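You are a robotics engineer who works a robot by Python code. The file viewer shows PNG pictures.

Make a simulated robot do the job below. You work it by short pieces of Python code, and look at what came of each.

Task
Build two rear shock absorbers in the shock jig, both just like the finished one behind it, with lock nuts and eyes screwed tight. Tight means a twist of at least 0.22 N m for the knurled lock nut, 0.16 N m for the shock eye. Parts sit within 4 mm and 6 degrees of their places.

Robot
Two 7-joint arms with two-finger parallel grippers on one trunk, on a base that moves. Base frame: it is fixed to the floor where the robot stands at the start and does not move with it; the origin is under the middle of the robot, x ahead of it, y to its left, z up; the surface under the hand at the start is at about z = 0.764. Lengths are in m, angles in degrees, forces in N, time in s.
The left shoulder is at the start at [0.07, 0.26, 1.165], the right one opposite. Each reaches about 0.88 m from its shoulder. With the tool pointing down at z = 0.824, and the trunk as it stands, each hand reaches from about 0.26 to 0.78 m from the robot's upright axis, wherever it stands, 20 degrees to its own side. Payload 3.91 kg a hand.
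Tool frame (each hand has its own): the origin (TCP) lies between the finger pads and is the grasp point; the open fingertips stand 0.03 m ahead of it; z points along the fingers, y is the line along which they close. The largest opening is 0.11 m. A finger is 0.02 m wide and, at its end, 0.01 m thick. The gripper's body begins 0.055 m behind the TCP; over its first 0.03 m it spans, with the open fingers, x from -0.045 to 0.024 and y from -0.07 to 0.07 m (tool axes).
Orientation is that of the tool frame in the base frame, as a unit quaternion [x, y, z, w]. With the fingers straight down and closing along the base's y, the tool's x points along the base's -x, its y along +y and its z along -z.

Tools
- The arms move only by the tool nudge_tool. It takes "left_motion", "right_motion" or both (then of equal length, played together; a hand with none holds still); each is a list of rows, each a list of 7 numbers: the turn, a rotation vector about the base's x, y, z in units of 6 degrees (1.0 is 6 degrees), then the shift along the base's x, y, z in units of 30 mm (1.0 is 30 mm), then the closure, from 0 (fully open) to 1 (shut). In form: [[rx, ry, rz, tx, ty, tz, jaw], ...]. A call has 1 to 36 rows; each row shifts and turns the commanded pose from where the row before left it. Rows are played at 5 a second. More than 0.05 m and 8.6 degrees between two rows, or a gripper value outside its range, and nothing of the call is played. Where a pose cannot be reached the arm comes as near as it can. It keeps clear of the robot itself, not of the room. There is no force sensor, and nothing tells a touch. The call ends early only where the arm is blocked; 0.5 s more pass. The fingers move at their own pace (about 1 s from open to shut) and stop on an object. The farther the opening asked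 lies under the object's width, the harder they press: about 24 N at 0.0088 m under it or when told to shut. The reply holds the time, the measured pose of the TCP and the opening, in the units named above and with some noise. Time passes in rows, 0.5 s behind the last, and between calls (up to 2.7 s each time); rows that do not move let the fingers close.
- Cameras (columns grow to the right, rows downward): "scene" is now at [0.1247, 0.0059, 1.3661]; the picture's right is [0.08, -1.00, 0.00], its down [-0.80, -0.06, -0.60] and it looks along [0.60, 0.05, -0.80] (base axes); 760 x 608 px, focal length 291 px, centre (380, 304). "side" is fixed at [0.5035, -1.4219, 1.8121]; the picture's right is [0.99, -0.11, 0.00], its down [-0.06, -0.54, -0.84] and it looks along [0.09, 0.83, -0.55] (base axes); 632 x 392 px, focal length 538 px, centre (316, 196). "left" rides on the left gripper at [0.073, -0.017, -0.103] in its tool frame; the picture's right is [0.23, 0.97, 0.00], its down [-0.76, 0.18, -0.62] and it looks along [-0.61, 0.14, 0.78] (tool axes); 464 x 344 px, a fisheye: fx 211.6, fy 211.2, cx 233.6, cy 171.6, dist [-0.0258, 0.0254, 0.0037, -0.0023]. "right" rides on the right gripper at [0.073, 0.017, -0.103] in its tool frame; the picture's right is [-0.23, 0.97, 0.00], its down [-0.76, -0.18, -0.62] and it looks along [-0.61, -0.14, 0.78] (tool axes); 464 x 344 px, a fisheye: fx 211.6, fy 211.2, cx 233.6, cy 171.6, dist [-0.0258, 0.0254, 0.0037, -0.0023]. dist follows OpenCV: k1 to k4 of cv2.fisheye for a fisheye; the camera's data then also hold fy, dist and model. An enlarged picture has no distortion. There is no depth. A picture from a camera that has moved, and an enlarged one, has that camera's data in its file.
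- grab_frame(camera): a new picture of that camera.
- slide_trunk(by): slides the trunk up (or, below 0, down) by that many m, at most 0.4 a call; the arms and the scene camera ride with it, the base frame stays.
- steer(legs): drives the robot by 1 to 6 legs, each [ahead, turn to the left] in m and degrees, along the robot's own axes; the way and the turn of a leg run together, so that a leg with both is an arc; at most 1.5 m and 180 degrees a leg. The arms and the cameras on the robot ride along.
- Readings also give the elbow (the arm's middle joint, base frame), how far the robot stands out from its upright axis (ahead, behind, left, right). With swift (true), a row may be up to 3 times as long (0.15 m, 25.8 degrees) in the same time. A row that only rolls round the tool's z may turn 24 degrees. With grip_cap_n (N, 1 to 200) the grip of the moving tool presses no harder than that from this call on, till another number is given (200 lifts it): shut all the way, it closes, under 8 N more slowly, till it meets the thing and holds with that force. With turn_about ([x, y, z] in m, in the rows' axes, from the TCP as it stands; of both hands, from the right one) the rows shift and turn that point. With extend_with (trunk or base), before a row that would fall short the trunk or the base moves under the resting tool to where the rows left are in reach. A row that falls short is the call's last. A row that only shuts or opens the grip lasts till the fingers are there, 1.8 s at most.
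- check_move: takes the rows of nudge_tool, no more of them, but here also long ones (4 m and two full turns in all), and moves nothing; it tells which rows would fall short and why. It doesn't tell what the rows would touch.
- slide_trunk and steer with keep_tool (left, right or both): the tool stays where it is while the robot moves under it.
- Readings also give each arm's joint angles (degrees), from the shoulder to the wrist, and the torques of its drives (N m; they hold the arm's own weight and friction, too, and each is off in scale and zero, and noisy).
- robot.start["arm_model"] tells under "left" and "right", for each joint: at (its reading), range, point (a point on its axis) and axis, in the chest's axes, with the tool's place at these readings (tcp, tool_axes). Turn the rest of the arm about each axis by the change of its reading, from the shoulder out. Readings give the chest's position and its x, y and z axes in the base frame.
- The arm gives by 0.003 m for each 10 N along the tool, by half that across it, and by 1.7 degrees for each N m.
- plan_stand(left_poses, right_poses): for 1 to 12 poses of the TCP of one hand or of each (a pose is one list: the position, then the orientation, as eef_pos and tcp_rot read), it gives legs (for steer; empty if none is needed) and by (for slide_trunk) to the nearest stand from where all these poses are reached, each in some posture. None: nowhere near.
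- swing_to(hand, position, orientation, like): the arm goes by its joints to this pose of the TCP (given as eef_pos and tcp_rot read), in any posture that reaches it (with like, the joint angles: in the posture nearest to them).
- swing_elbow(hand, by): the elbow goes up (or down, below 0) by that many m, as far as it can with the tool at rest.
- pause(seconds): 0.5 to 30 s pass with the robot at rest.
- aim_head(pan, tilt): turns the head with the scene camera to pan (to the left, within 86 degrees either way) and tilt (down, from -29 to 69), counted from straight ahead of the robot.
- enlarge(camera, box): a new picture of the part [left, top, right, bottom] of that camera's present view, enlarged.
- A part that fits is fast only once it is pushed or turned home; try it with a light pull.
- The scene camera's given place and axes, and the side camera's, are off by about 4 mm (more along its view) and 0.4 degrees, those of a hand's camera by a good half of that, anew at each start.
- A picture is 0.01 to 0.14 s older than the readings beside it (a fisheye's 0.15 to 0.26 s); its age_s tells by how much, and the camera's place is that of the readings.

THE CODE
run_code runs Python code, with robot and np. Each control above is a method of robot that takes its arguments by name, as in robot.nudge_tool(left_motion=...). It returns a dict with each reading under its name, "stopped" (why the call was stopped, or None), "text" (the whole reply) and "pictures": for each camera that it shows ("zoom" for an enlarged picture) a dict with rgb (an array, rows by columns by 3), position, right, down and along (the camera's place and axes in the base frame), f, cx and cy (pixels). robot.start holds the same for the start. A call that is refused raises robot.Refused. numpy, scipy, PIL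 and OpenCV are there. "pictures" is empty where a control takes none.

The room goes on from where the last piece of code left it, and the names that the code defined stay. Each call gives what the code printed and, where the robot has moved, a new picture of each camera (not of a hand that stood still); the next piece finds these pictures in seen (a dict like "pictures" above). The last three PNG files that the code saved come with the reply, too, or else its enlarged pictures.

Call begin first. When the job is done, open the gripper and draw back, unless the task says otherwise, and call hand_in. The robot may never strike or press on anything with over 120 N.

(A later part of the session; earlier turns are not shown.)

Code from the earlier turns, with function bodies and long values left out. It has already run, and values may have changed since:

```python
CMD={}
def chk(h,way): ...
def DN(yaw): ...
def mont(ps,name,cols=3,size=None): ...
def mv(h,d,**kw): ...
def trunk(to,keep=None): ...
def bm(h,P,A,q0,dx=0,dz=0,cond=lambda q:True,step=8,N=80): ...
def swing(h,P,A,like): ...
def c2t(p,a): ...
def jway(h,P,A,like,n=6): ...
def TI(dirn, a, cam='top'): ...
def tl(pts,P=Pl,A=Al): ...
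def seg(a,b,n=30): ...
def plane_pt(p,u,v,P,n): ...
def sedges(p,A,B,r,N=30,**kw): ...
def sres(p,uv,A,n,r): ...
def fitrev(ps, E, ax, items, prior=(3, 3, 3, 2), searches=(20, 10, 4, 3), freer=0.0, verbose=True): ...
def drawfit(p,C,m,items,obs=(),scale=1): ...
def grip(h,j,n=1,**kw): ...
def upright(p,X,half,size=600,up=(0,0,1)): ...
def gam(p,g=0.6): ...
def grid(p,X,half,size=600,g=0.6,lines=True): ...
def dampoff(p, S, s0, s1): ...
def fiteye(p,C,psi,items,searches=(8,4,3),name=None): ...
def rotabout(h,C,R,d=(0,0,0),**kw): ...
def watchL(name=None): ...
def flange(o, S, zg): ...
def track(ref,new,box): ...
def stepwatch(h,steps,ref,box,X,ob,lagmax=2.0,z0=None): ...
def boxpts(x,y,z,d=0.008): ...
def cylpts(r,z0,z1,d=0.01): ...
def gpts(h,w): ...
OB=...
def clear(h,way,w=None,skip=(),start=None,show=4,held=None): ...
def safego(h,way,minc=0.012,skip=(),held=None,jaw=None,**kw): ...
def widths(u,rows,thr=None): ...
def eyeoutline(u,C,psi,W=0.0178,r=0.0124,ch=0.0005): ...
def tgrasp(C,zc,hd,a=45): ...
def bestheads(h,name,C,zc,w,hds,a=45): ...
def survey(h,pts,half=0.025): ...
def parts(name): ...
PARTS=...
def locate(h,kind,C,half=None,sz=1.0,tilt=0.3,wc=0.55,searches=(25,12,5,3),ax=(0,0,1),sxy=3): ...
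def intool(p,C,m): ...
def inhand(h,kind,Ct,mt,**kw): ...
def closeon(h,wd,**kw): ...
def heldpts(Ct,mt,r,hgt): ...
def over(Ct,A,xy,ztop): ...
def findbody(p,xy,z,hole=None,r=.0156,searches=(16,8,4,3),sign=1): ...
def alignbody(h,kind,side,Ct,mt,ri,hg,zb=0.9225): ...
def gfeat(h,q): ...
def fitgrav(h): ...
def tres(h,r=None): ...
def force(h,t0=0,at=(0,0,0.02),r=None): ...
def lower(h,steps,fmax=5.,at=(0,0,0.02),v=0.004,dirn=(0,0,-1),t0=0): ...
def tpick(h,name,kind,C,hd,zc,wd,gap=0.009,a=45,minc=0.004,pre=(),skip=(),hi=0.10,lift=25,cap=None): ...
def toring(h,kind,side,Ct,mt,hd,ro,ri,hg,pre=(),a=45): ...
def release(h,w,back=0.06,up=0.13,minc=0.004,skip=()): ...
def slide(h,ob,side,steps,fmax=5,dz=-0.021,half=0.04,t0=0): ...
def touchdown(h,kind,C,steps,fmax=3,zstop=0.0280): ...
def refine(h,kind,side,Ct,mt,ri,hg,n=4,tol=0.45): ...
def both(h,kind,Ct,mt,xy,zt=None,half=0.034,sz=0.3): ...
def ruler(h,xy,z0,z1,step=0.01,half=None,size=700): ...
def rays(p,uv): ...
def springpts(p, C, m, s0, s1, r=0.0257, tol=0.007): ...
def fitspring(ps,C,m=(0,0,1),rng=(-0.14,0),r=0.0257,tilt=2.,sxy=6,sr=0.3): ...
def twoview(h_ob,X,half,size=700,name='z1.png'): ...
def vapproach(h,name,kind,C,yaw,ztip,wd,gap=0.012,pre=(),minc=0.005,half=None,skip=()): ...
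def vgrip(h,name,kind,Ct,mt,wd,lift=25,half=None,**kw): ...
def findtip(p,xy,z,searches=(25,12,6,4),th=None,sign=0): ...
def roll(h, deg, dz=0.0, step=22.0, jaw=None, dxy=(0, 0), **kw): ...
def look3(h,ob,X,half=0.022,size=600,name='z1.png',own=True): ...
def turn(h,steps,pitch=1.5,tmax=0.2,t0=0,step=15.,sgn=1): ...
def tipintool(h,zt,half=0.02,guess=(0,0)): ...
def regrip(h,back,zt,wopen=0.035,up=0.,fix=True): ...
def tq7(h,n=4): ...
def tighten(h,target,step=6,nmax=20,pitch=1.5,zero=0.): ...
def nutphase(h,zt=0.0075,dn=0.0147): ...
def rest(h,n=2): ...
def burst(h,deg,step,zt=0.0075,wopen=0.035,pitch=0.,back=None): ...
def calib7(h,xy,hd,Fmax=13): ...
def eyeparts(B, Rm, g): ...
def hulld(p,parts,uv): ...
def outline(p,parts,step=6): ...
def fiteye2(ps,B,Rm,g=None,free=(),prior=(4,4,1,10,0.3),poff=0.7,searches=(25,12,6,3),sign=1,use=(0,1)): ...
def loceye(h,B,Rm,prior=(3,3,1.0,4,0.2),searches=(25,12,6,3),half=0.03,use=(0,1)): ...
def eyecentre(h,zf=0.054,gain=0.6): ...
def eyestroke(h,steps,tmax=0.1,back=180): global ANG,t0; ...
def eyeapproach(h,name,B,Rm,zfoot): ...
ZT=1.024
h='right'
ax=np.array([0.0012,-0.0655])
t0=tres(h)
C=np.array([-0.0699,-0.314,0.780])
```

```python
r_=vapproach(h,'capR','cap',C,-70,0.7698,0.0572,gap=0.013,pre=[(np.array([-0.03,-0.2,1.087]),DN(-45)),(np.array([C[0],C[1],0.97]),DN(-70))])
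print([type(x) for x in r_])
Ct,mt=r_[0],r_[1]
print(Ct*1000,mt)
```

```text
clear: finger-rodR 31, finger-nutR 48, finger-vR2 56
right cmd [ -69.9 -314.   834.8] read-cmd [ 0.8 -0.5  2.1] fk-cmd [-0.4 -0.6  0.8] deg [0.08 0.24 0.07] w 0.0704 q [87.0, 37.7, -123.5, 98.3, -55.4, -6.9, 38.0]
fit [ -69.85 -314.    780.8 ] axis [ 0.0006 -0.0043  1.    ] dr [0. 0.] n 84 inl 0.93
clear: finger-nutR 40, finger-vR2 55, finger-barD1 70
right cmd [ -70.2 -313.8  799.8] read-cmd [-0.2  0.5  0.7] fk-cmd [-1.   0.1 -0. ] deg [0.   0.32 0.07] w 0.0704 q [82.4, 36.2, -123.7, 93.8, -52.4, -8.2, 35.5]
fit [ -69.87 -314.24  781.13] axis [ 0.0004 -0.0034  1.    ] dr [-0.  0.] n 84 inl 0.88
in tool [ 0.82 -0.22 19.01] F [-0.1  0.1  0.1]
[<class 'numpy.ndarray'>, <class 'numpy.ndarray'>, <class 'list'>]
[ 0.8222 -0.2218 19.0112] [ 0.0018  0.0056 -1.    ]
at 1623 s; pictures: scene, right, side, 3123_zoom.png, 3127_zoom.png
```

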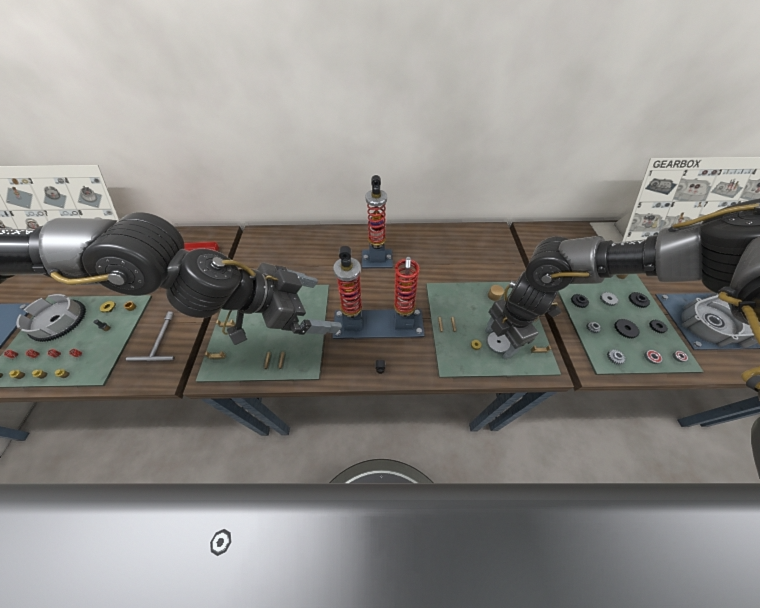

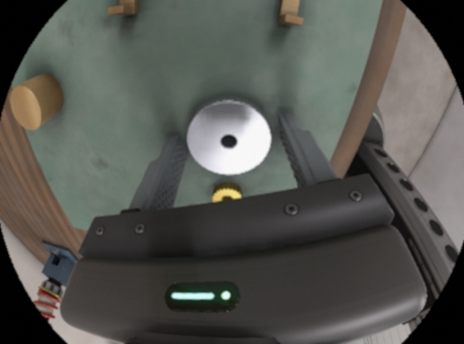

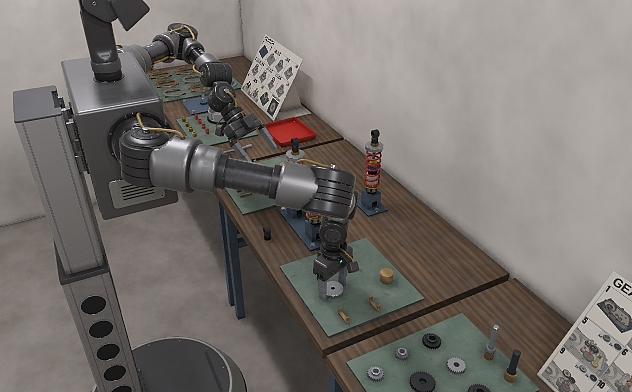

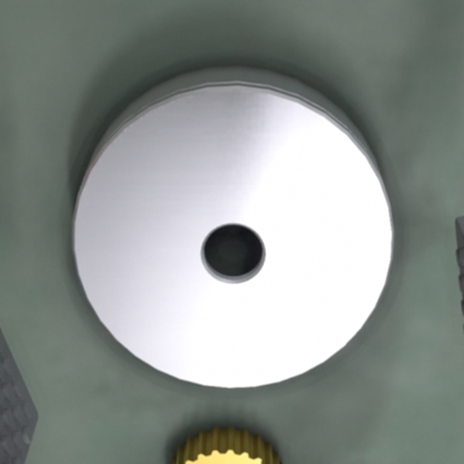

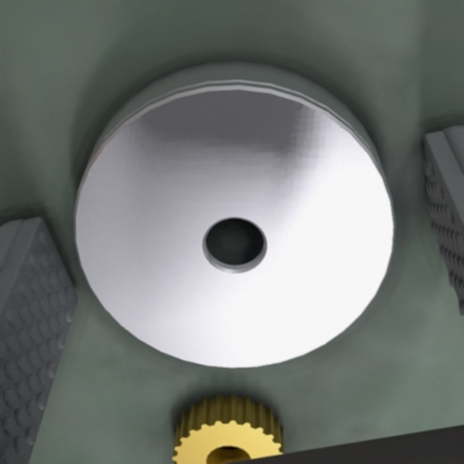

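```python
r_=vgrip(h,'capR','cap',Ct,mt,0.0575)
print([type(x) for x in r_])
Ct,mt=r_[0],r_[1]
H=heldpts(Ct,mt,0.029,0.014)
A=DN(-70)
tipxy=np.array([0.0025,-0.0635])
Pb=over(Ct,A,tipxy-0.034*A[:2,0],ZT+0.024)
print(Pb,'capR' in OB)
OB.pop('capR',None)
way=[(np.array([-0.06,-0.29,0.95]),A),(np.array([-0.04,-0.2,1.09]),A),(Pb+np.array([0,0,0.02]),A),(Pb,A)]
safego(h,way,minc=0.008,held=H,skip=('table',))
rest(h,1)
Cf,m,t,p,im=both(h,'cap',Ct,mt,tipxy,half=0.045)
print((t-Cf)*1000,m)
mont([im],'z2.png',cols=1)
```

```text
right width 0.0628
right width 0.0575
right cmd [ -69.7 -314.4  824.8] read-cmd [-1.   1.2  1.4] fk-cmd [0.5 1.  2.2] deg [0.08 0.22 0.07] w 0.0575 q [85.6, 37.2, -123.8, 97.1, -54.2, -7.5, 37.3]
fit [ -70.03 -314.8   805.94] axis [ 0.0032 -0.0125  0.9999] dr [-0.  0.] n 85 inl 0.87
in hand [ 0.91  0.11 19.51] tilt from vertical [ 0.18 -0.71]
[<class 'numpy.ndarray'>, <class 'numpy.ndarray'>, <class 'numpy.ndarray'>]
[-0.0093 -0.0307  1.0675] False
clear: held-rodR 9, held-nutR 24, finger-rodR 32
right cmd [  -9.3  -30.7 1067.5] read-cmd [-1.9  0.7  0.8] fk-cmd [-1.1  0.4  0.2] deg [0.08 0.24 0.07] w 0.0575 q [110.4, 0.3, -112.2, 84.3, -70.0, 22.7, 62.9]
fit [ -10.23  -31.13 1048.61] axis [ 0.0027 -0.0138  0.9999] dr [0. 0.] n 85 inl 0.87
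tip [   1.94  -60.53 1024.  ] res 0.173 n 46
[ 12.1734 -29.4044 -24.6091] [ 0.0027 -0.0138  0.9999]
at 1632 s; pictures: scene, right, side, z2.png
```

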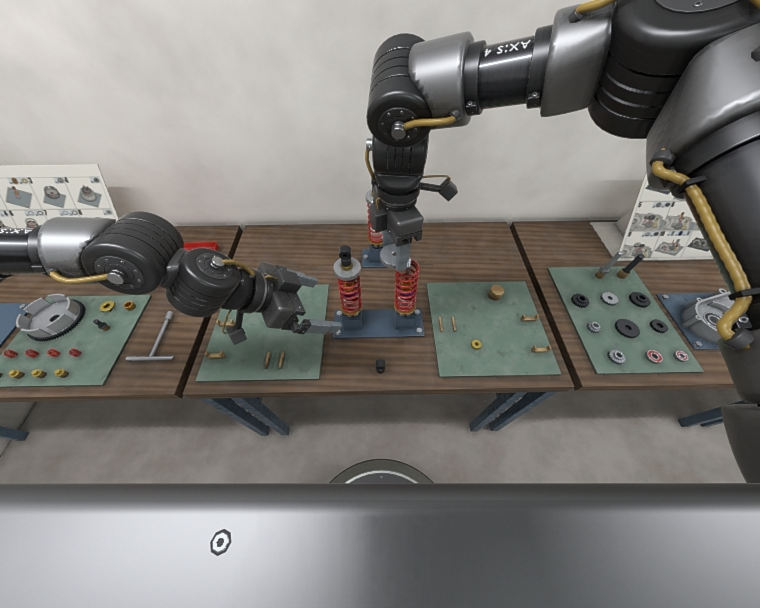

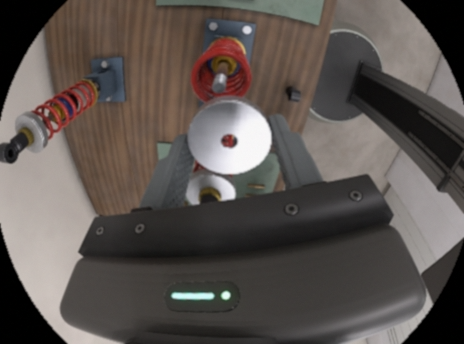

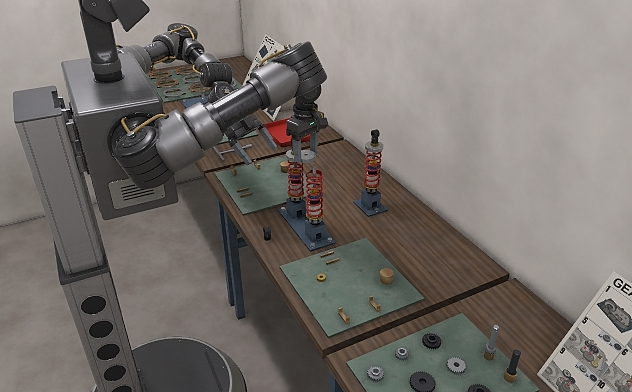

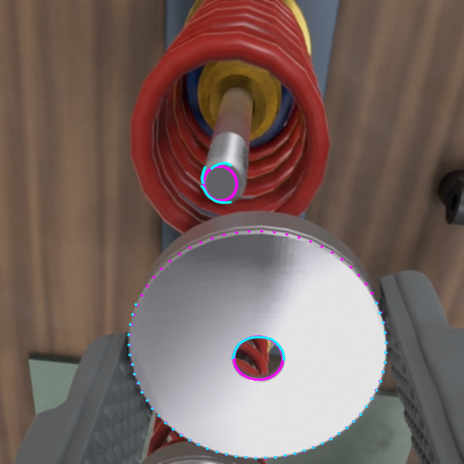

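```python
d=(t-Cf)*1000
mv(h,(d[0],d[1],0)); mv(h,(0,0,-17),v=0.008); rest(h,1)
Xt=np.array([t[0],t[1],1.026])
look3(h,'left',Xt,half=0.035)
```

```text
right cmd [   2.7  -60.  1067.6] read-cmd [-0.4  0.2  1.2] fk-cmd [-0.5  0.5  0.6] deg [0.08 0.23 0.07] w 0.0575 q [110.5, 3.6, -113.4, 84.4, -70.0, 22.7, 59.4]
right cmd [   2.7  -60.  1050.6] read-cmd [0.5 1.1 1.2] fk-cmd [-1.1  2.   0.8] deg [0.08 0.23 0.07] w 0.0575 q [108.7, 3.4, -113.8, 84.3, -69.2, 21.1, 59.6]
px/mm 8.571428571428571
at 1635 s; pictures: scene, right, side, z1.png
```

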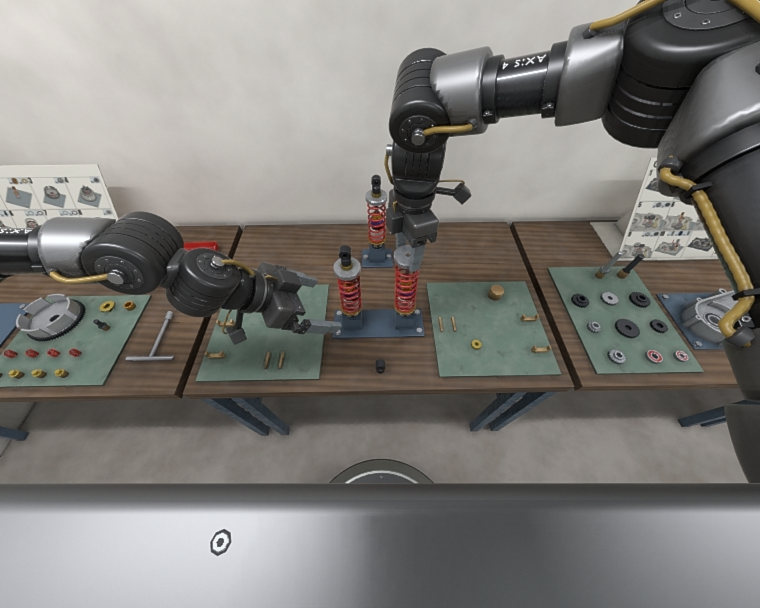

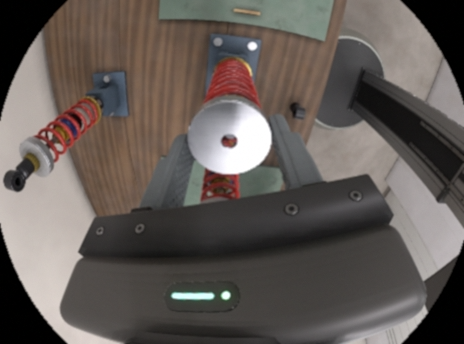

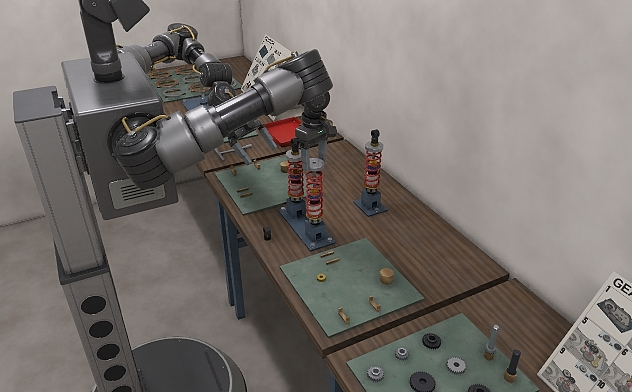

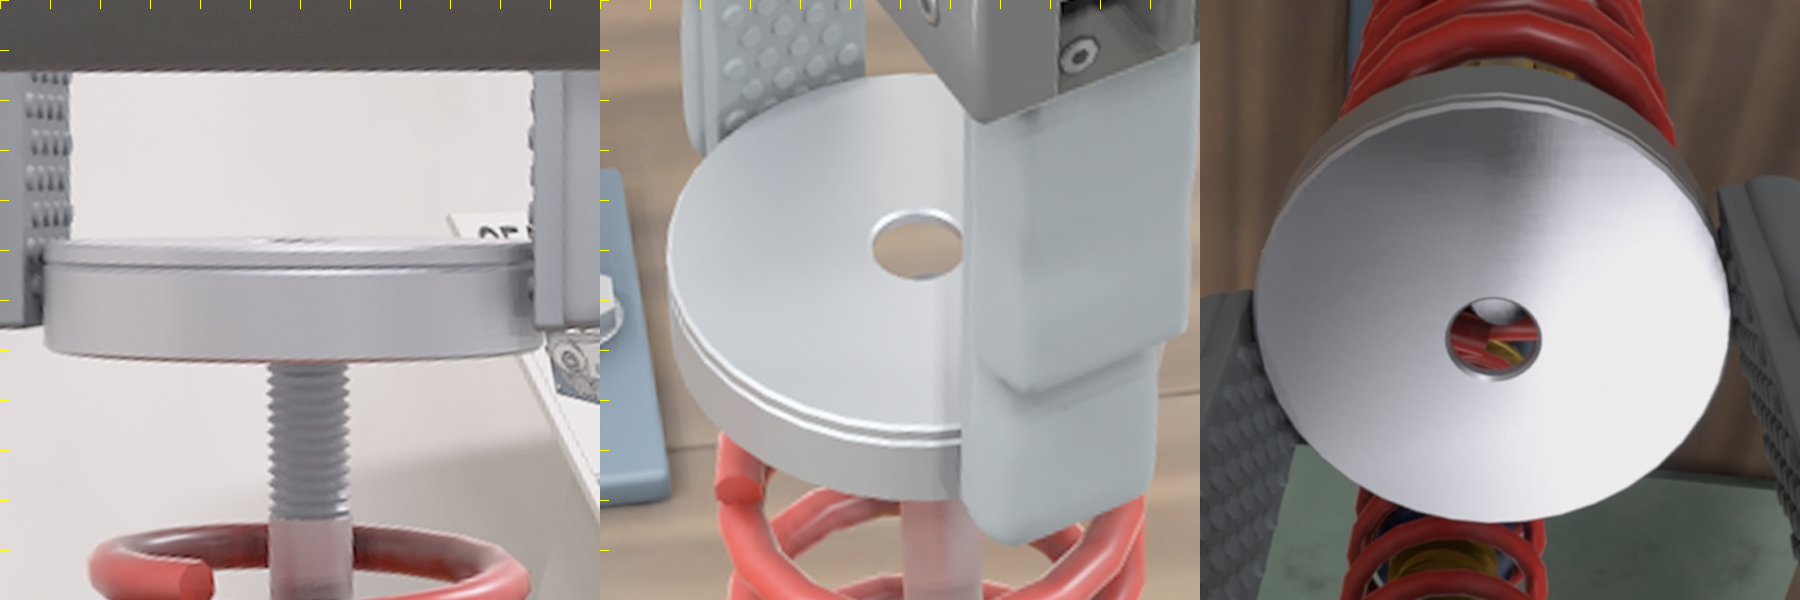

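```python
mv(h,(-0.7,-1.3,0)); mv(h,(0,0,-4),v=0.004); rest(h,1)
look3(h,'left',Xt,half=0.035)
```

```text
right cmd [   2.   -61.3 1050.6] read-cmd [0.8 0.8 0.6] fk-cmd [-0.3  1.3  0.7] deg [0.08 0.23 0.07] w 0.0575 q [108.7, 3.7, -113.8, 84.6, -69.2, 20.9, 59.7]
right cmd [   2.   -61.3 1046.6] read-cmd [-0.7  0.5  1. ] fk-cmd [-0.5  1.6  1. ] deg [0.08 0.23 0.07] w 0.0575 q [108.3, 3.6, -113.9, 84.5, -69.1, 20.6, 59.6]
px/mm 8.571428571428571
at 1637 s; pictures: scene, right, side, z1.png
```

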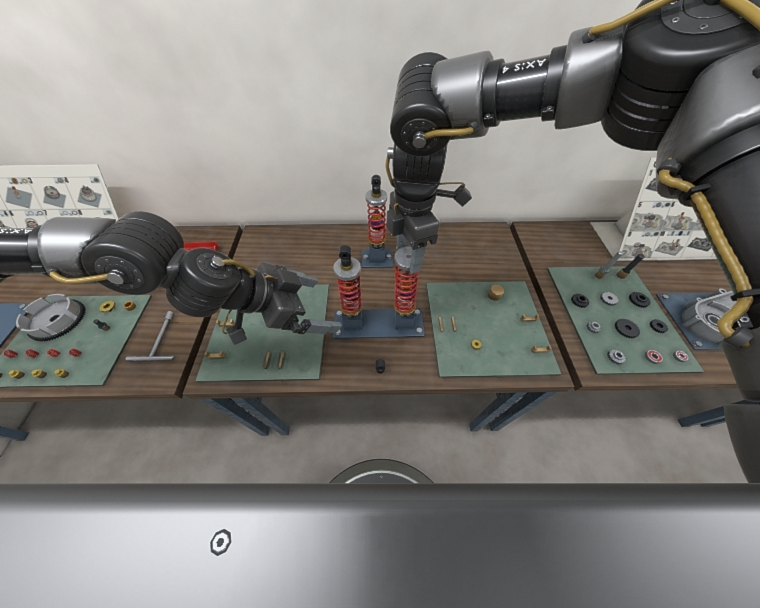

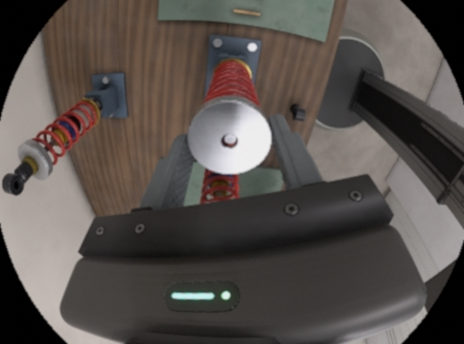

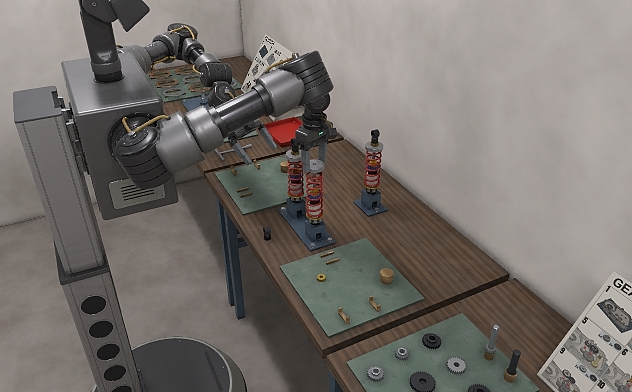

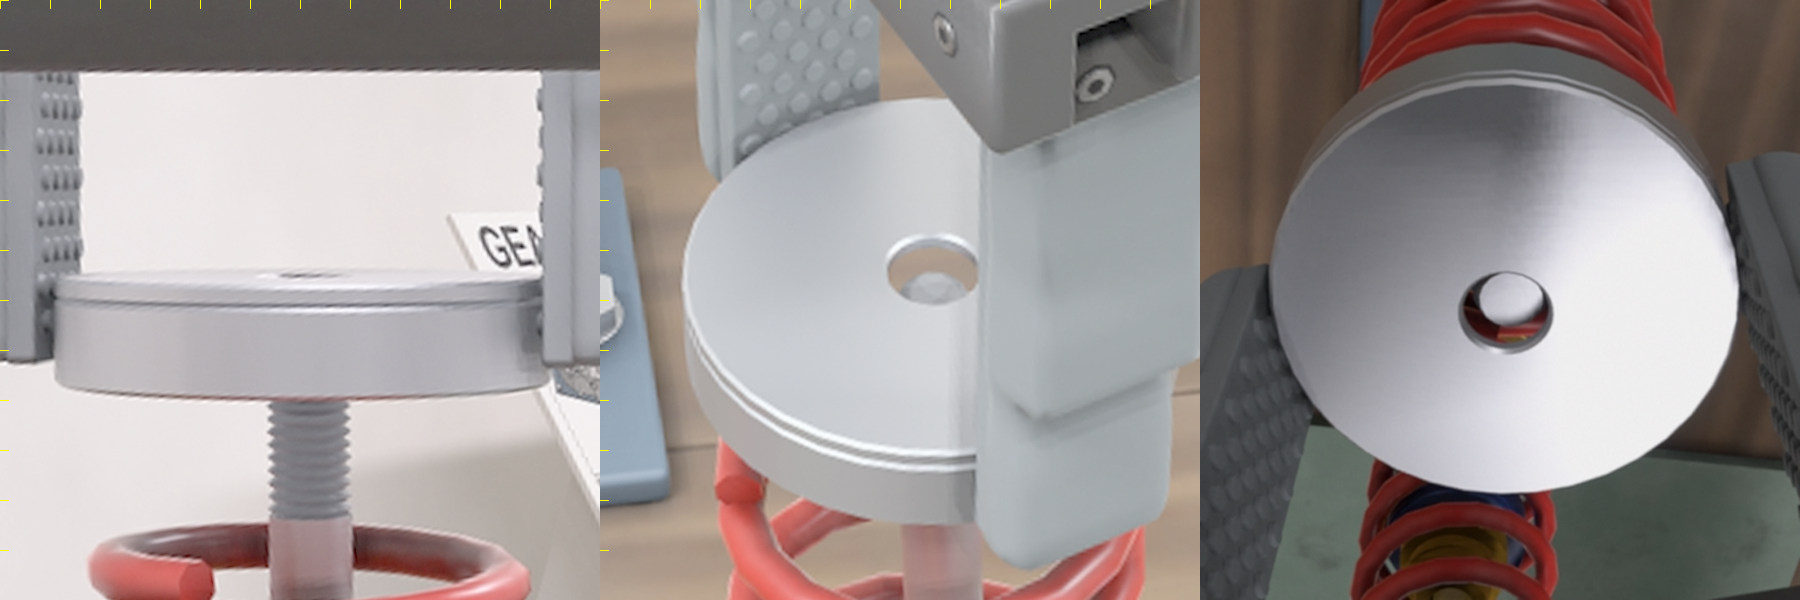

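```python
mv(h,(-0.35,-0.1,0)); rest(h,1); t0=tres(h)
lower(h,[1.5,1,1,1.5,3,4,3],fmax=4,t0=t0,v=0.004)
look3(h,'left',np.array([t[0],t[1]-0.001,1.003]),half=0.04)
print(CMD[h][0])
```

```text
right cmd [   1.7  -61.4 1046.6] read-cmd [ 0.6 -0.9  0.7] fk-cmd [0.7 0.6 0.7] deg [0.08 0.23 0.07] w 0.0575 q [108.3, 3.7, -114.0, 84.5, -69.0, 20.5, 59.5]
z 1045.1 F [-0.4 -0.1 -0.1] dz_fk 0.7
z 1044.1 F [-0.3 -0.4  1.1] dz_fk 0.7
z 1043.1 F [-0.2  0.  -0.5] dz_fk 0.7
z 1041.6 F [-1.1 -0.6  0.2] dz_fk 0.5
z 1038.6 F [-1.1 -1.1  0.4] dz_fk 0.8
z 1034.6 F [-0.6 -0.8  1.2] dz_fk 0.2
z 1031.6 F [-0.5 -0.3  1.7] dz_fk 1.3
px/mm 7.5
[ 0.0017 -0.0614  1.0316]
at 1642 s; pictures: scene, right, side, z1.png
```

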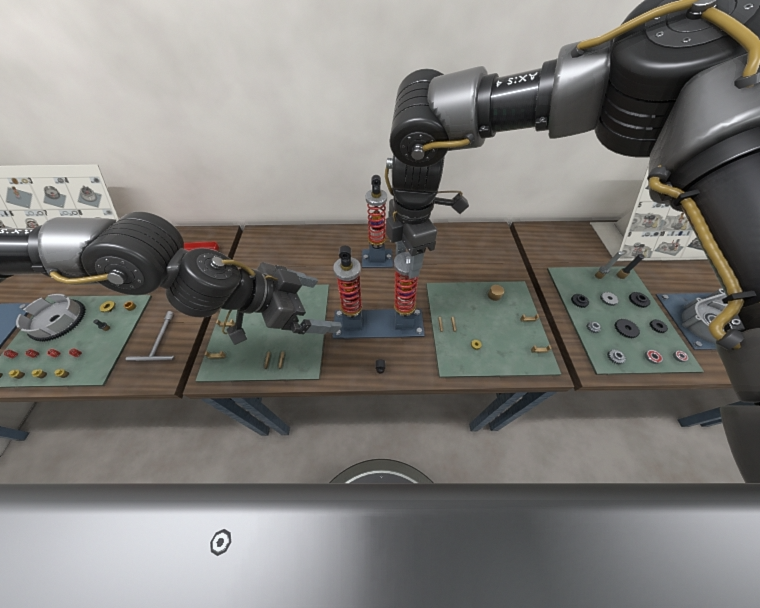

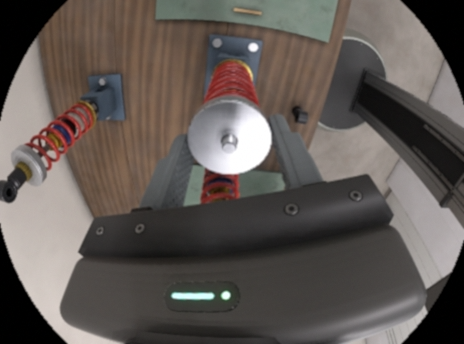

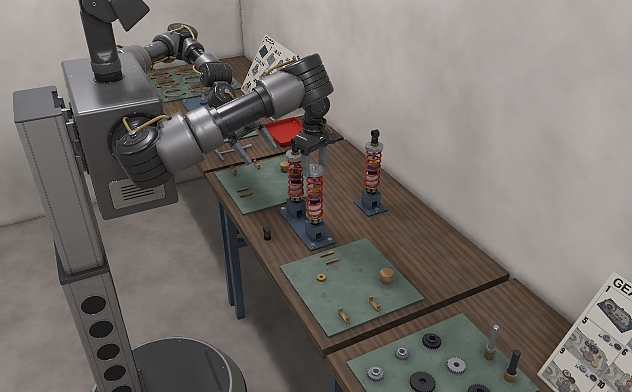

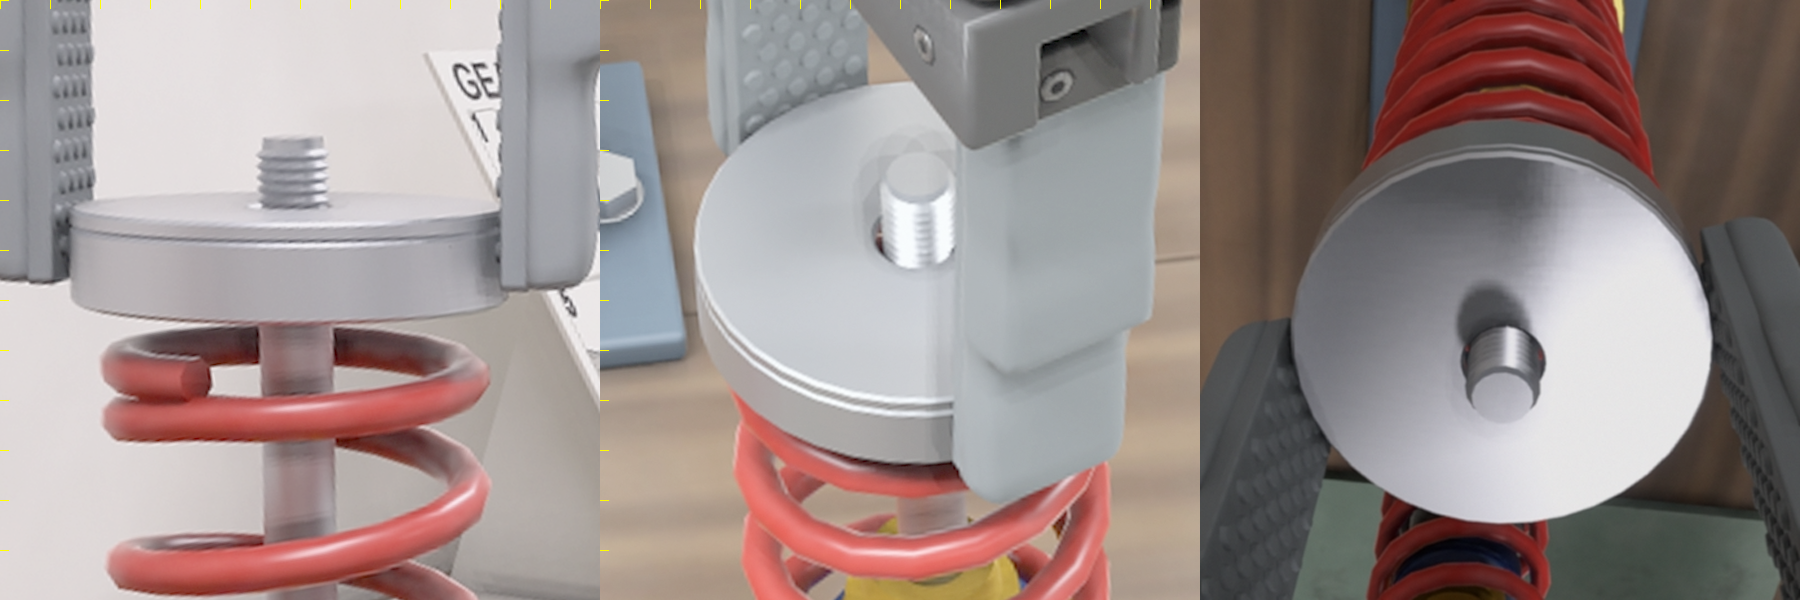

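```python
mv(h,(-0.2,-0.7,0)); rest(h,1); t0=tres(h)
lower(h,[3,1.5,1.5,2,2,2,1,1,1,1,1],fmax=4,t0=t0,v=0.004)
look3(h,'left',np.array([t[0],t[1]-0.001,1.003]),half=0.04)
print(CMD[h][0])
```

```text
right cmd [   1.5  -62.1 1031.6] read-cmd [-0.1  1.6  1. ] fk-cmd [-0.1  2.6  1. ] deg [0.08 0.23 0.07] w 0.0575 q [107.3, 3.3, -115.5, 84.7, -67.1, 19.6, 60.3]
z 1028.6 F [-0.6 -0.6 -0.6] dz_fk 0.4
z 1027.1 F [ 0.3 -0.6 -0.4] dz_fk 0.0
z 1025.6 F [-0.5 -0.2 -0.4] dz_fk 0.6
z 1023.6 F [-0.2  0.5  0.1] dz_fk 0.6
z 1021.6 F [-0.  -0.3 -1.2] dz_fk -0.1
z 1019.6 F [-0.1 -0.5  1. ] dz_fk 1.0
z 1018.6 F [ 0.1 -0.6  3.6] dz_fk 3.5
z 1017.6 F [ 0.2 -0.2  5.5] dz_fk 3.6
px/mm 7.5
[ 0.0015 -0.0621  1.0176]
at 1647 s; pictures: scene, right, side, z1.png
```

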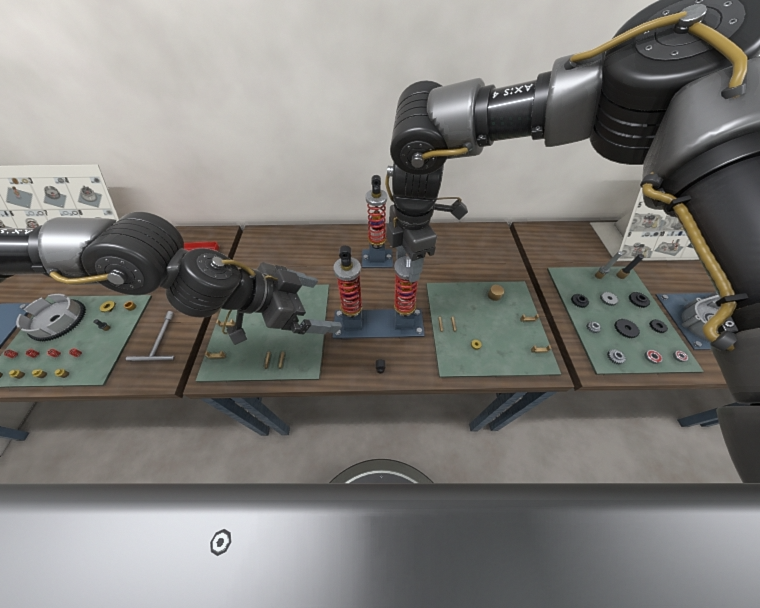

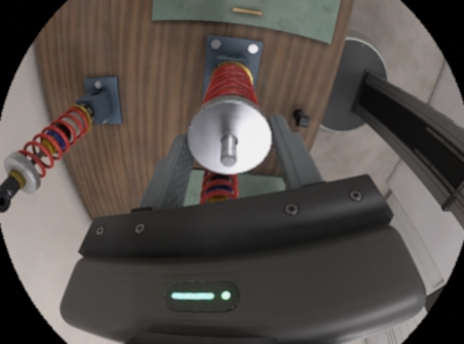

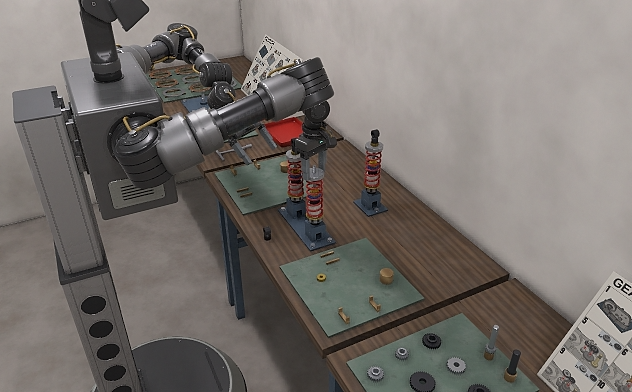

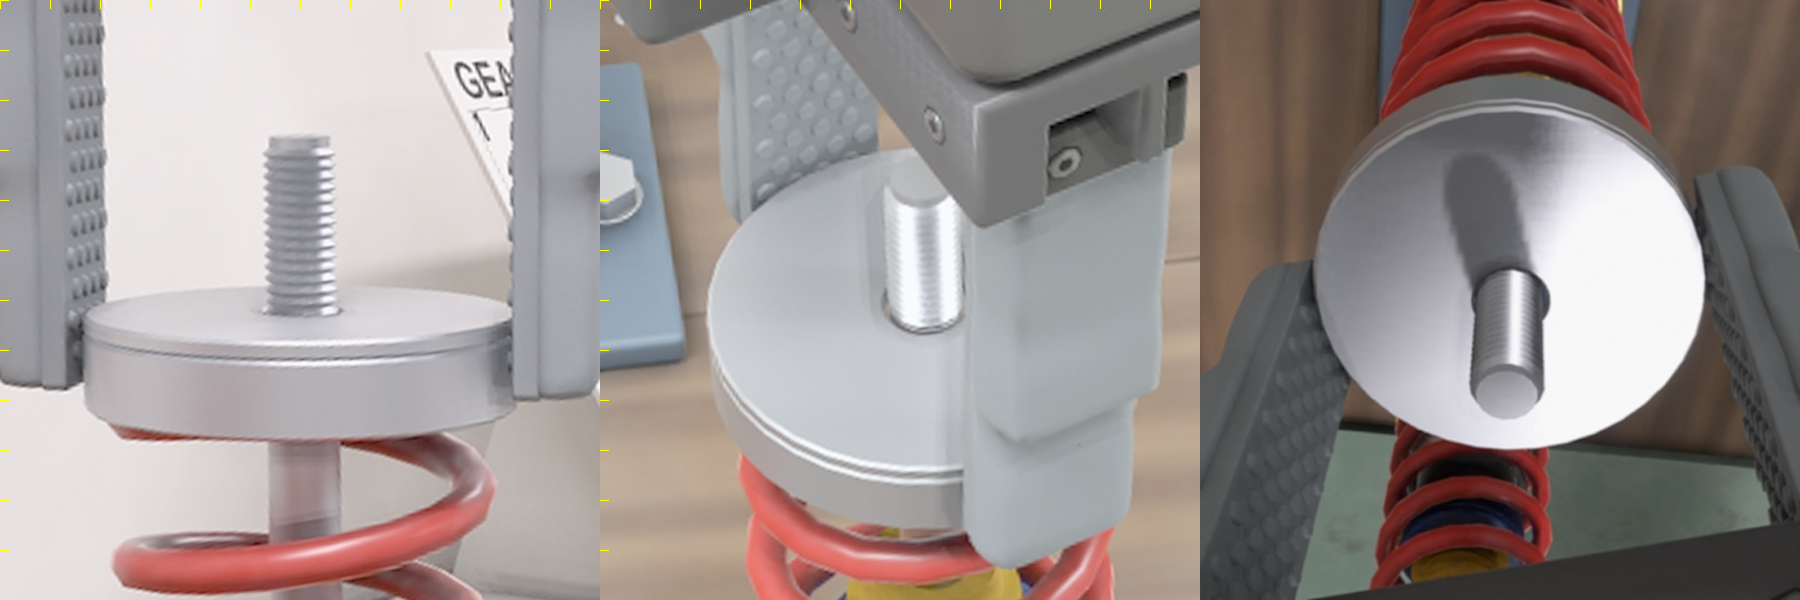

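```python
mv(h,(0,0,1.8)); rest(h,1); t0=tres(h)
for k in range(3):
    mv(h,(-0.1,-1.3,0)); print(np.round(force(h,t0),1))
look3(h,'left',np.array([0.0016,-0.066,0.96]),half=0.08,own=False)
```

```text
right cmd [   1.5  -62.1 1019.4] read-cmd [-0.5  1.1  1.8] fk-cmd [0.3 1.2 1.9] deg [0.08 0.39 0.22] w 0.0575 q [105.9, 3.2, -115.9, 84.2, -66.7, 18.6, 60.0]
right cmd [   1.4  -63.4 1019.4] read-cmd [0.5 2.2 1.5] fk-cmd [-0.3  2.4  1.8] deg [0.16 0.47 0.22] w 0.0575 q [105.9, 3.3, -115.9, 84.4, -66.6, 18.6, 60.0]
[ 0.3  0.2 -1. ]
right cmd [   1.3  -64.7 1019.4] read-cmd [0.2 0.5 0.8] fk-cmd [0.4 1.7 2.6] deg [0.16 0.47 0.22] w 0.0575 q [106.0, 3.6, -115.9, 84.6, -66.6, 18.5, 60.0]
[ 0.7  0.6 -0.9]
right cmd [   1.2  -66.  1019.4] read-cmd [0.3 2.5 1.8] fk-cmd [0.6 2.2 2.8] deg [0.16 0.31 0.22] w 0.0575 q [106.0, 3.8, -115.8, 84.8, -66.6, 18.3, 60.0]
[0.5 1.  0.4]
px/mm 3.75
at 1651 s; pictures: scene, side, z1.png
```

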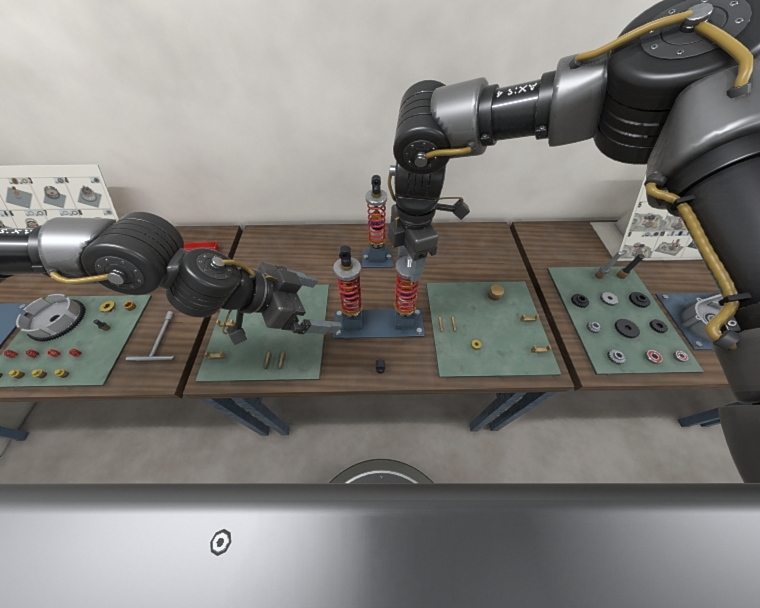

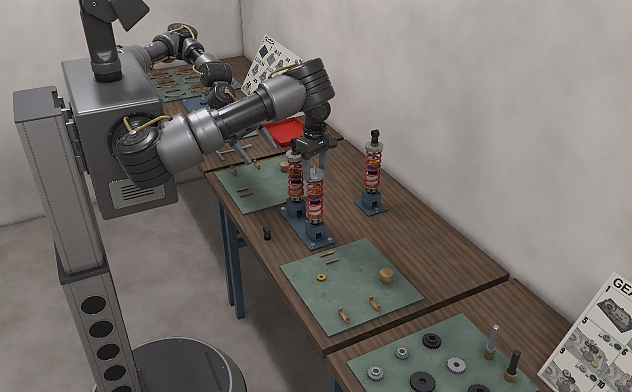

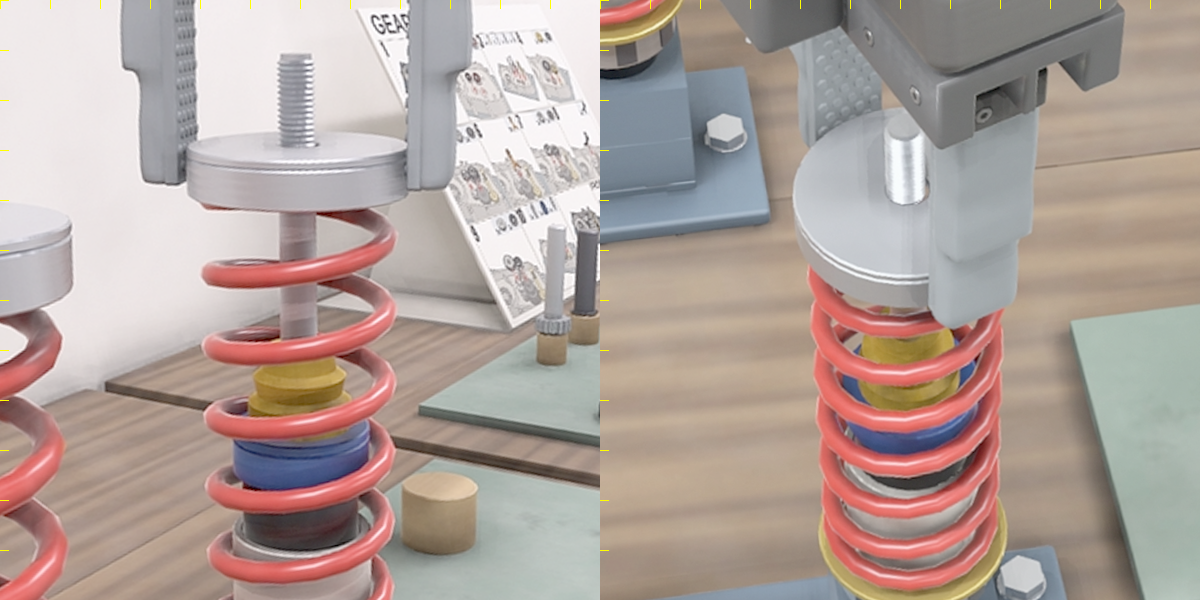

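```python
mv(h,(-0.5,-0.8,0)); print(np.round(force(h,t0),1))
grip(h,1-0.063/0.11,1); grip(h,1-0.075/0.11,1)
mv(h,(0,0,65),v=0.02); rest(h,1)
OB['capR2']=(0.0016,-0.067,0.029,1.001)
look3(h,'left',np.array([0.0016,-0.066,1.0]),half=0.04)
C=np.array([-0.076,-0.254,0.7765])
r_=vapproach(h,'nutR','nut',C,-70,0.7700,0.026,gap=0.011,half=0.022,pre=[(np.array([-0.04,-0.2,1.087]),DN(-70)),(np.array([C[0],C[1],0.97]),DN(-70))])
Ct,mt=r_[0],r_[1]
mont(r_[2],'z2.png',cols=2)
```

```text
right cmd [   0.7  -66.8 1019.4] read-cmd [1.  1.7 1.6] fk-cmd [0.4 2.5 2.6] deg [0.16 0.31 0.22] w 0.0575 q [106.0, 3.9, -115.8, 85.0, -66.6, 18.3, 60.0]
[1.  0.7 0.1]
right width 0.0633
right width 0.0753
right cmd [   0.7  -66.8 1084.4] read-cmd [-0.5  1.9  1.2] fk-cmd [-0.7  1.9  1.5] deg [0.16 0.31 0.22] w 0.0753 q [112.1, 4.6, -112.6, 85.4, -71.0, 24.0, 59.2]
px/mm 7.5
clear: finger-barD1 31, finger-barD0 32, finger-barD2 33
right cmd [ -76. -254.  835.] read-cmd [0.7 2.7 0. ] fk-cmd [-0.5  2.6  0.1] deg [-0.   -0.16  0.07] w 0.0371 q [87.9, 29.6, -125.1, 101.2, -54.6, -8.5, 48.3]
fit [ -74.77 -255.06  777.47] axis [ 0.0001 -0.004   1.    ] dr [0. 0.] n 101 inl 0.99
clear: finger-barD0 21, finger-barD1 25, finger-barD2 31
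right cmd [ -75.1 -256.2  800. ] read-cmd [-1.3  1.7  0.6] fk-cmd [-1.3  1.1  0.4] deg [-0.   -0.16  0.07] w 0.0371 q [83.6, 28.9, -125.7, 96.6, -51.8, -9.8, 45.0]
fit [ -74.9  -254.71  777.87] axis [-0.0004 -0.0031  1.    ] dr [0. 0.] n 98 inl 1.0
in tool [-0.38 -0.94 22.42] F [ 0.3  0.4 -0.4]
at 1660 s; pictures: scene, right, side, z1.png, z2.png
```

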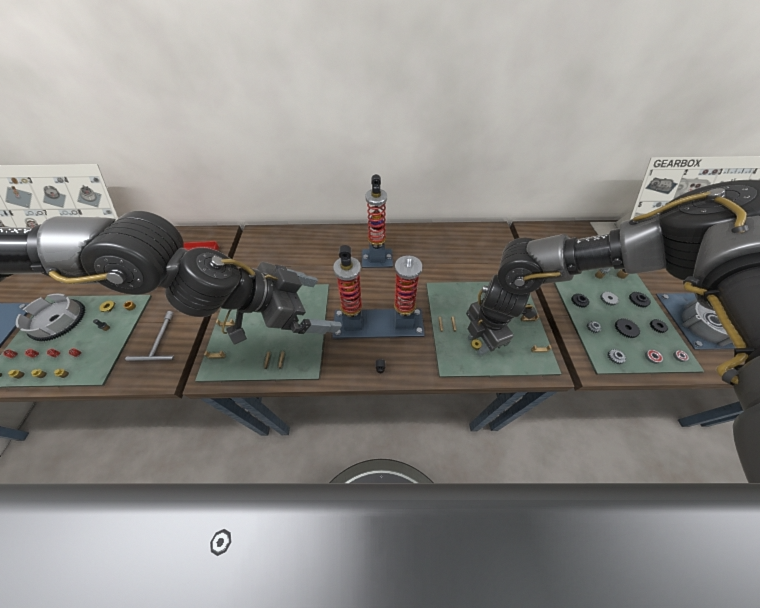

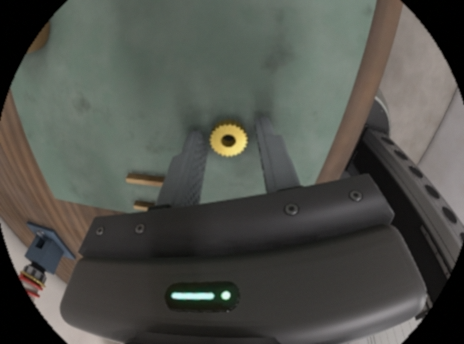

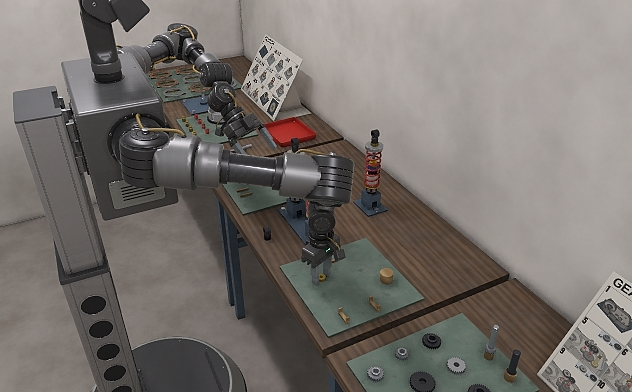

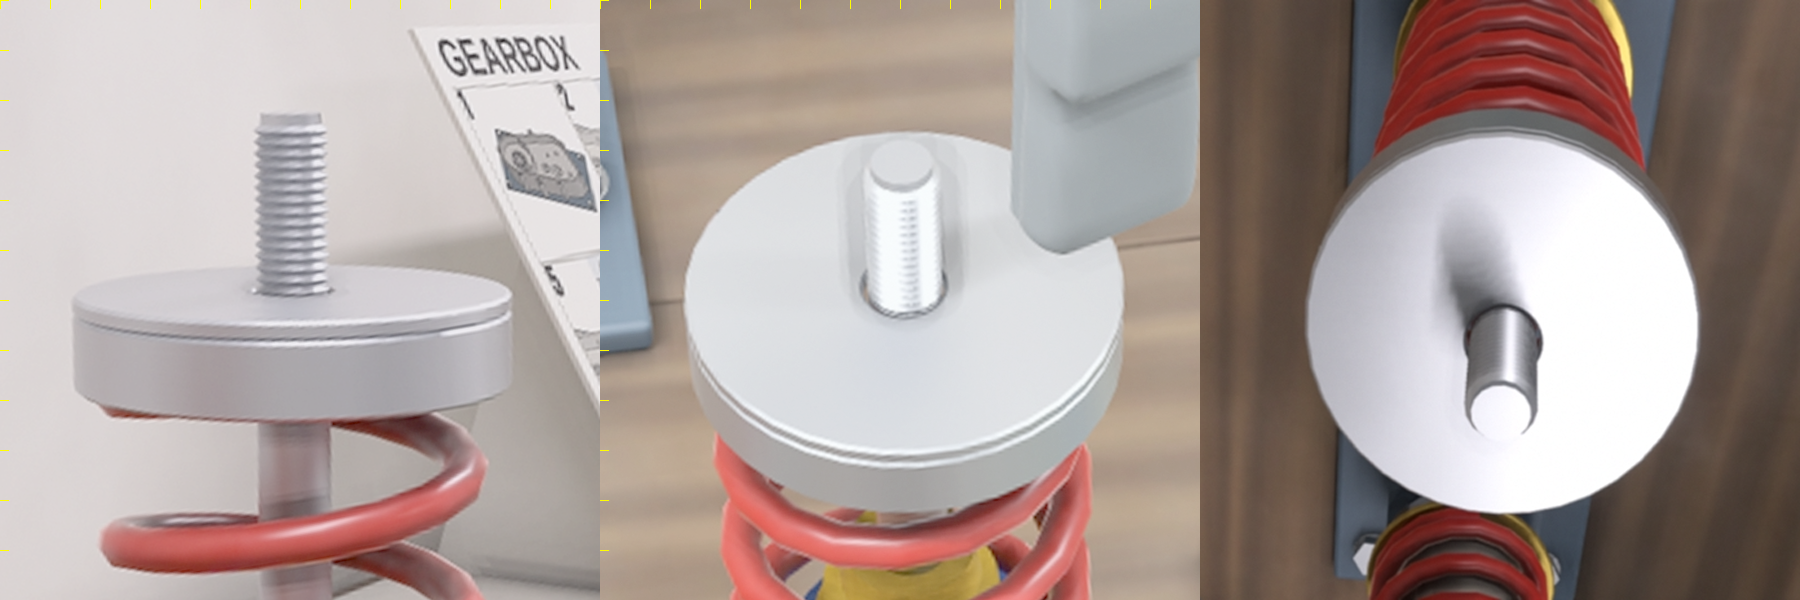

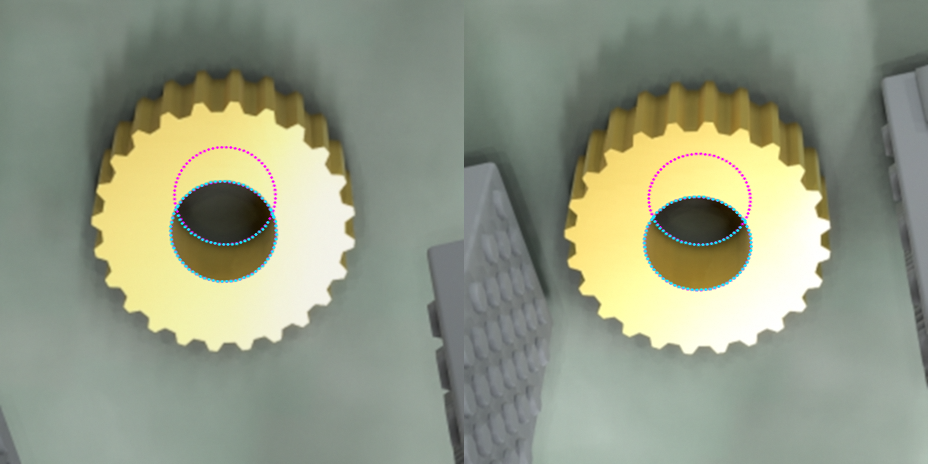

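```python
r_=vgrip(h,'nutR','nut',Ct,mt,0.026,half=0.022)
Ct,mt=r_[0],r_[1]
OB.pop('nutR',None)
H=heldpts(Ct,mt,0.013,0.009)
A=DN(140)
tipxy=np.array([0.002,-0.0645])
Pb=over(Ct,A,tipxy-0.017*A[:2,0],ZT+0.016)
way=[(np.array([-0.07,-0.25,0.95]),DN(-70)),(np.array([-0.05,-0.2,1.09]),DN(0)),(np.array([-0.02,-0.13,1.09]),DN(70)),(Pb+np.array([0,0,0.02]),A),(Pb,A)]
print(chk(h,way))
safego(h,way,minc=0.006,held=H,skip=('table',))
rest(h,2)
Cf,m,t,p,im=both(h,'nut',Ct,mt,tipxy,half=0.024)
print((t-Cf)*1000,m)
mont([im],'z2.png',cols=1)
```

```text
right width 0.0313
right width 0.0248
right cmd [ -74.4 -255.4  825. ] read-cmd [-0.6  1.2  0.2] fk-cmd [-0.5  0.5  0.2] deg [-0.   -0.15  0.07] w 0.0248 q [86.3, 29.9, -124.5, 99.6, -54.4, -9.0, 46.8]
fit [ -74.62 -255.17  802.85] axis [-0.0018 -0.0064  1.    ] dr [0. 0.] n 99 inl 0.99
in hand [ 0.3   0.11 22.27] tilt from vertical [-0.11 -0.37]
every row is in reach
clear: held-rodR 5, finger-rodR 9, held-capR2 30
NOT MOVED every row is in reach
Traceback (most recent call last):
  File "code241", line 10, in <module>
    safego(h,way,minc=0.006,held=H,skip=('table',))
    ~~~~~~^^^^^^^^^^^^^^^^^^^^^^^^^^^^^^^^^^^^^^^^^
  File "code55", line 10, in safego
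    if 'every' not in t or c<minc: print('NOT MOVED',t); raise Short()
                                                         ^^^^^^^^^^^^^
Short
at 1664 s; pictures: scene, right, side, 3229_zoom.png
```

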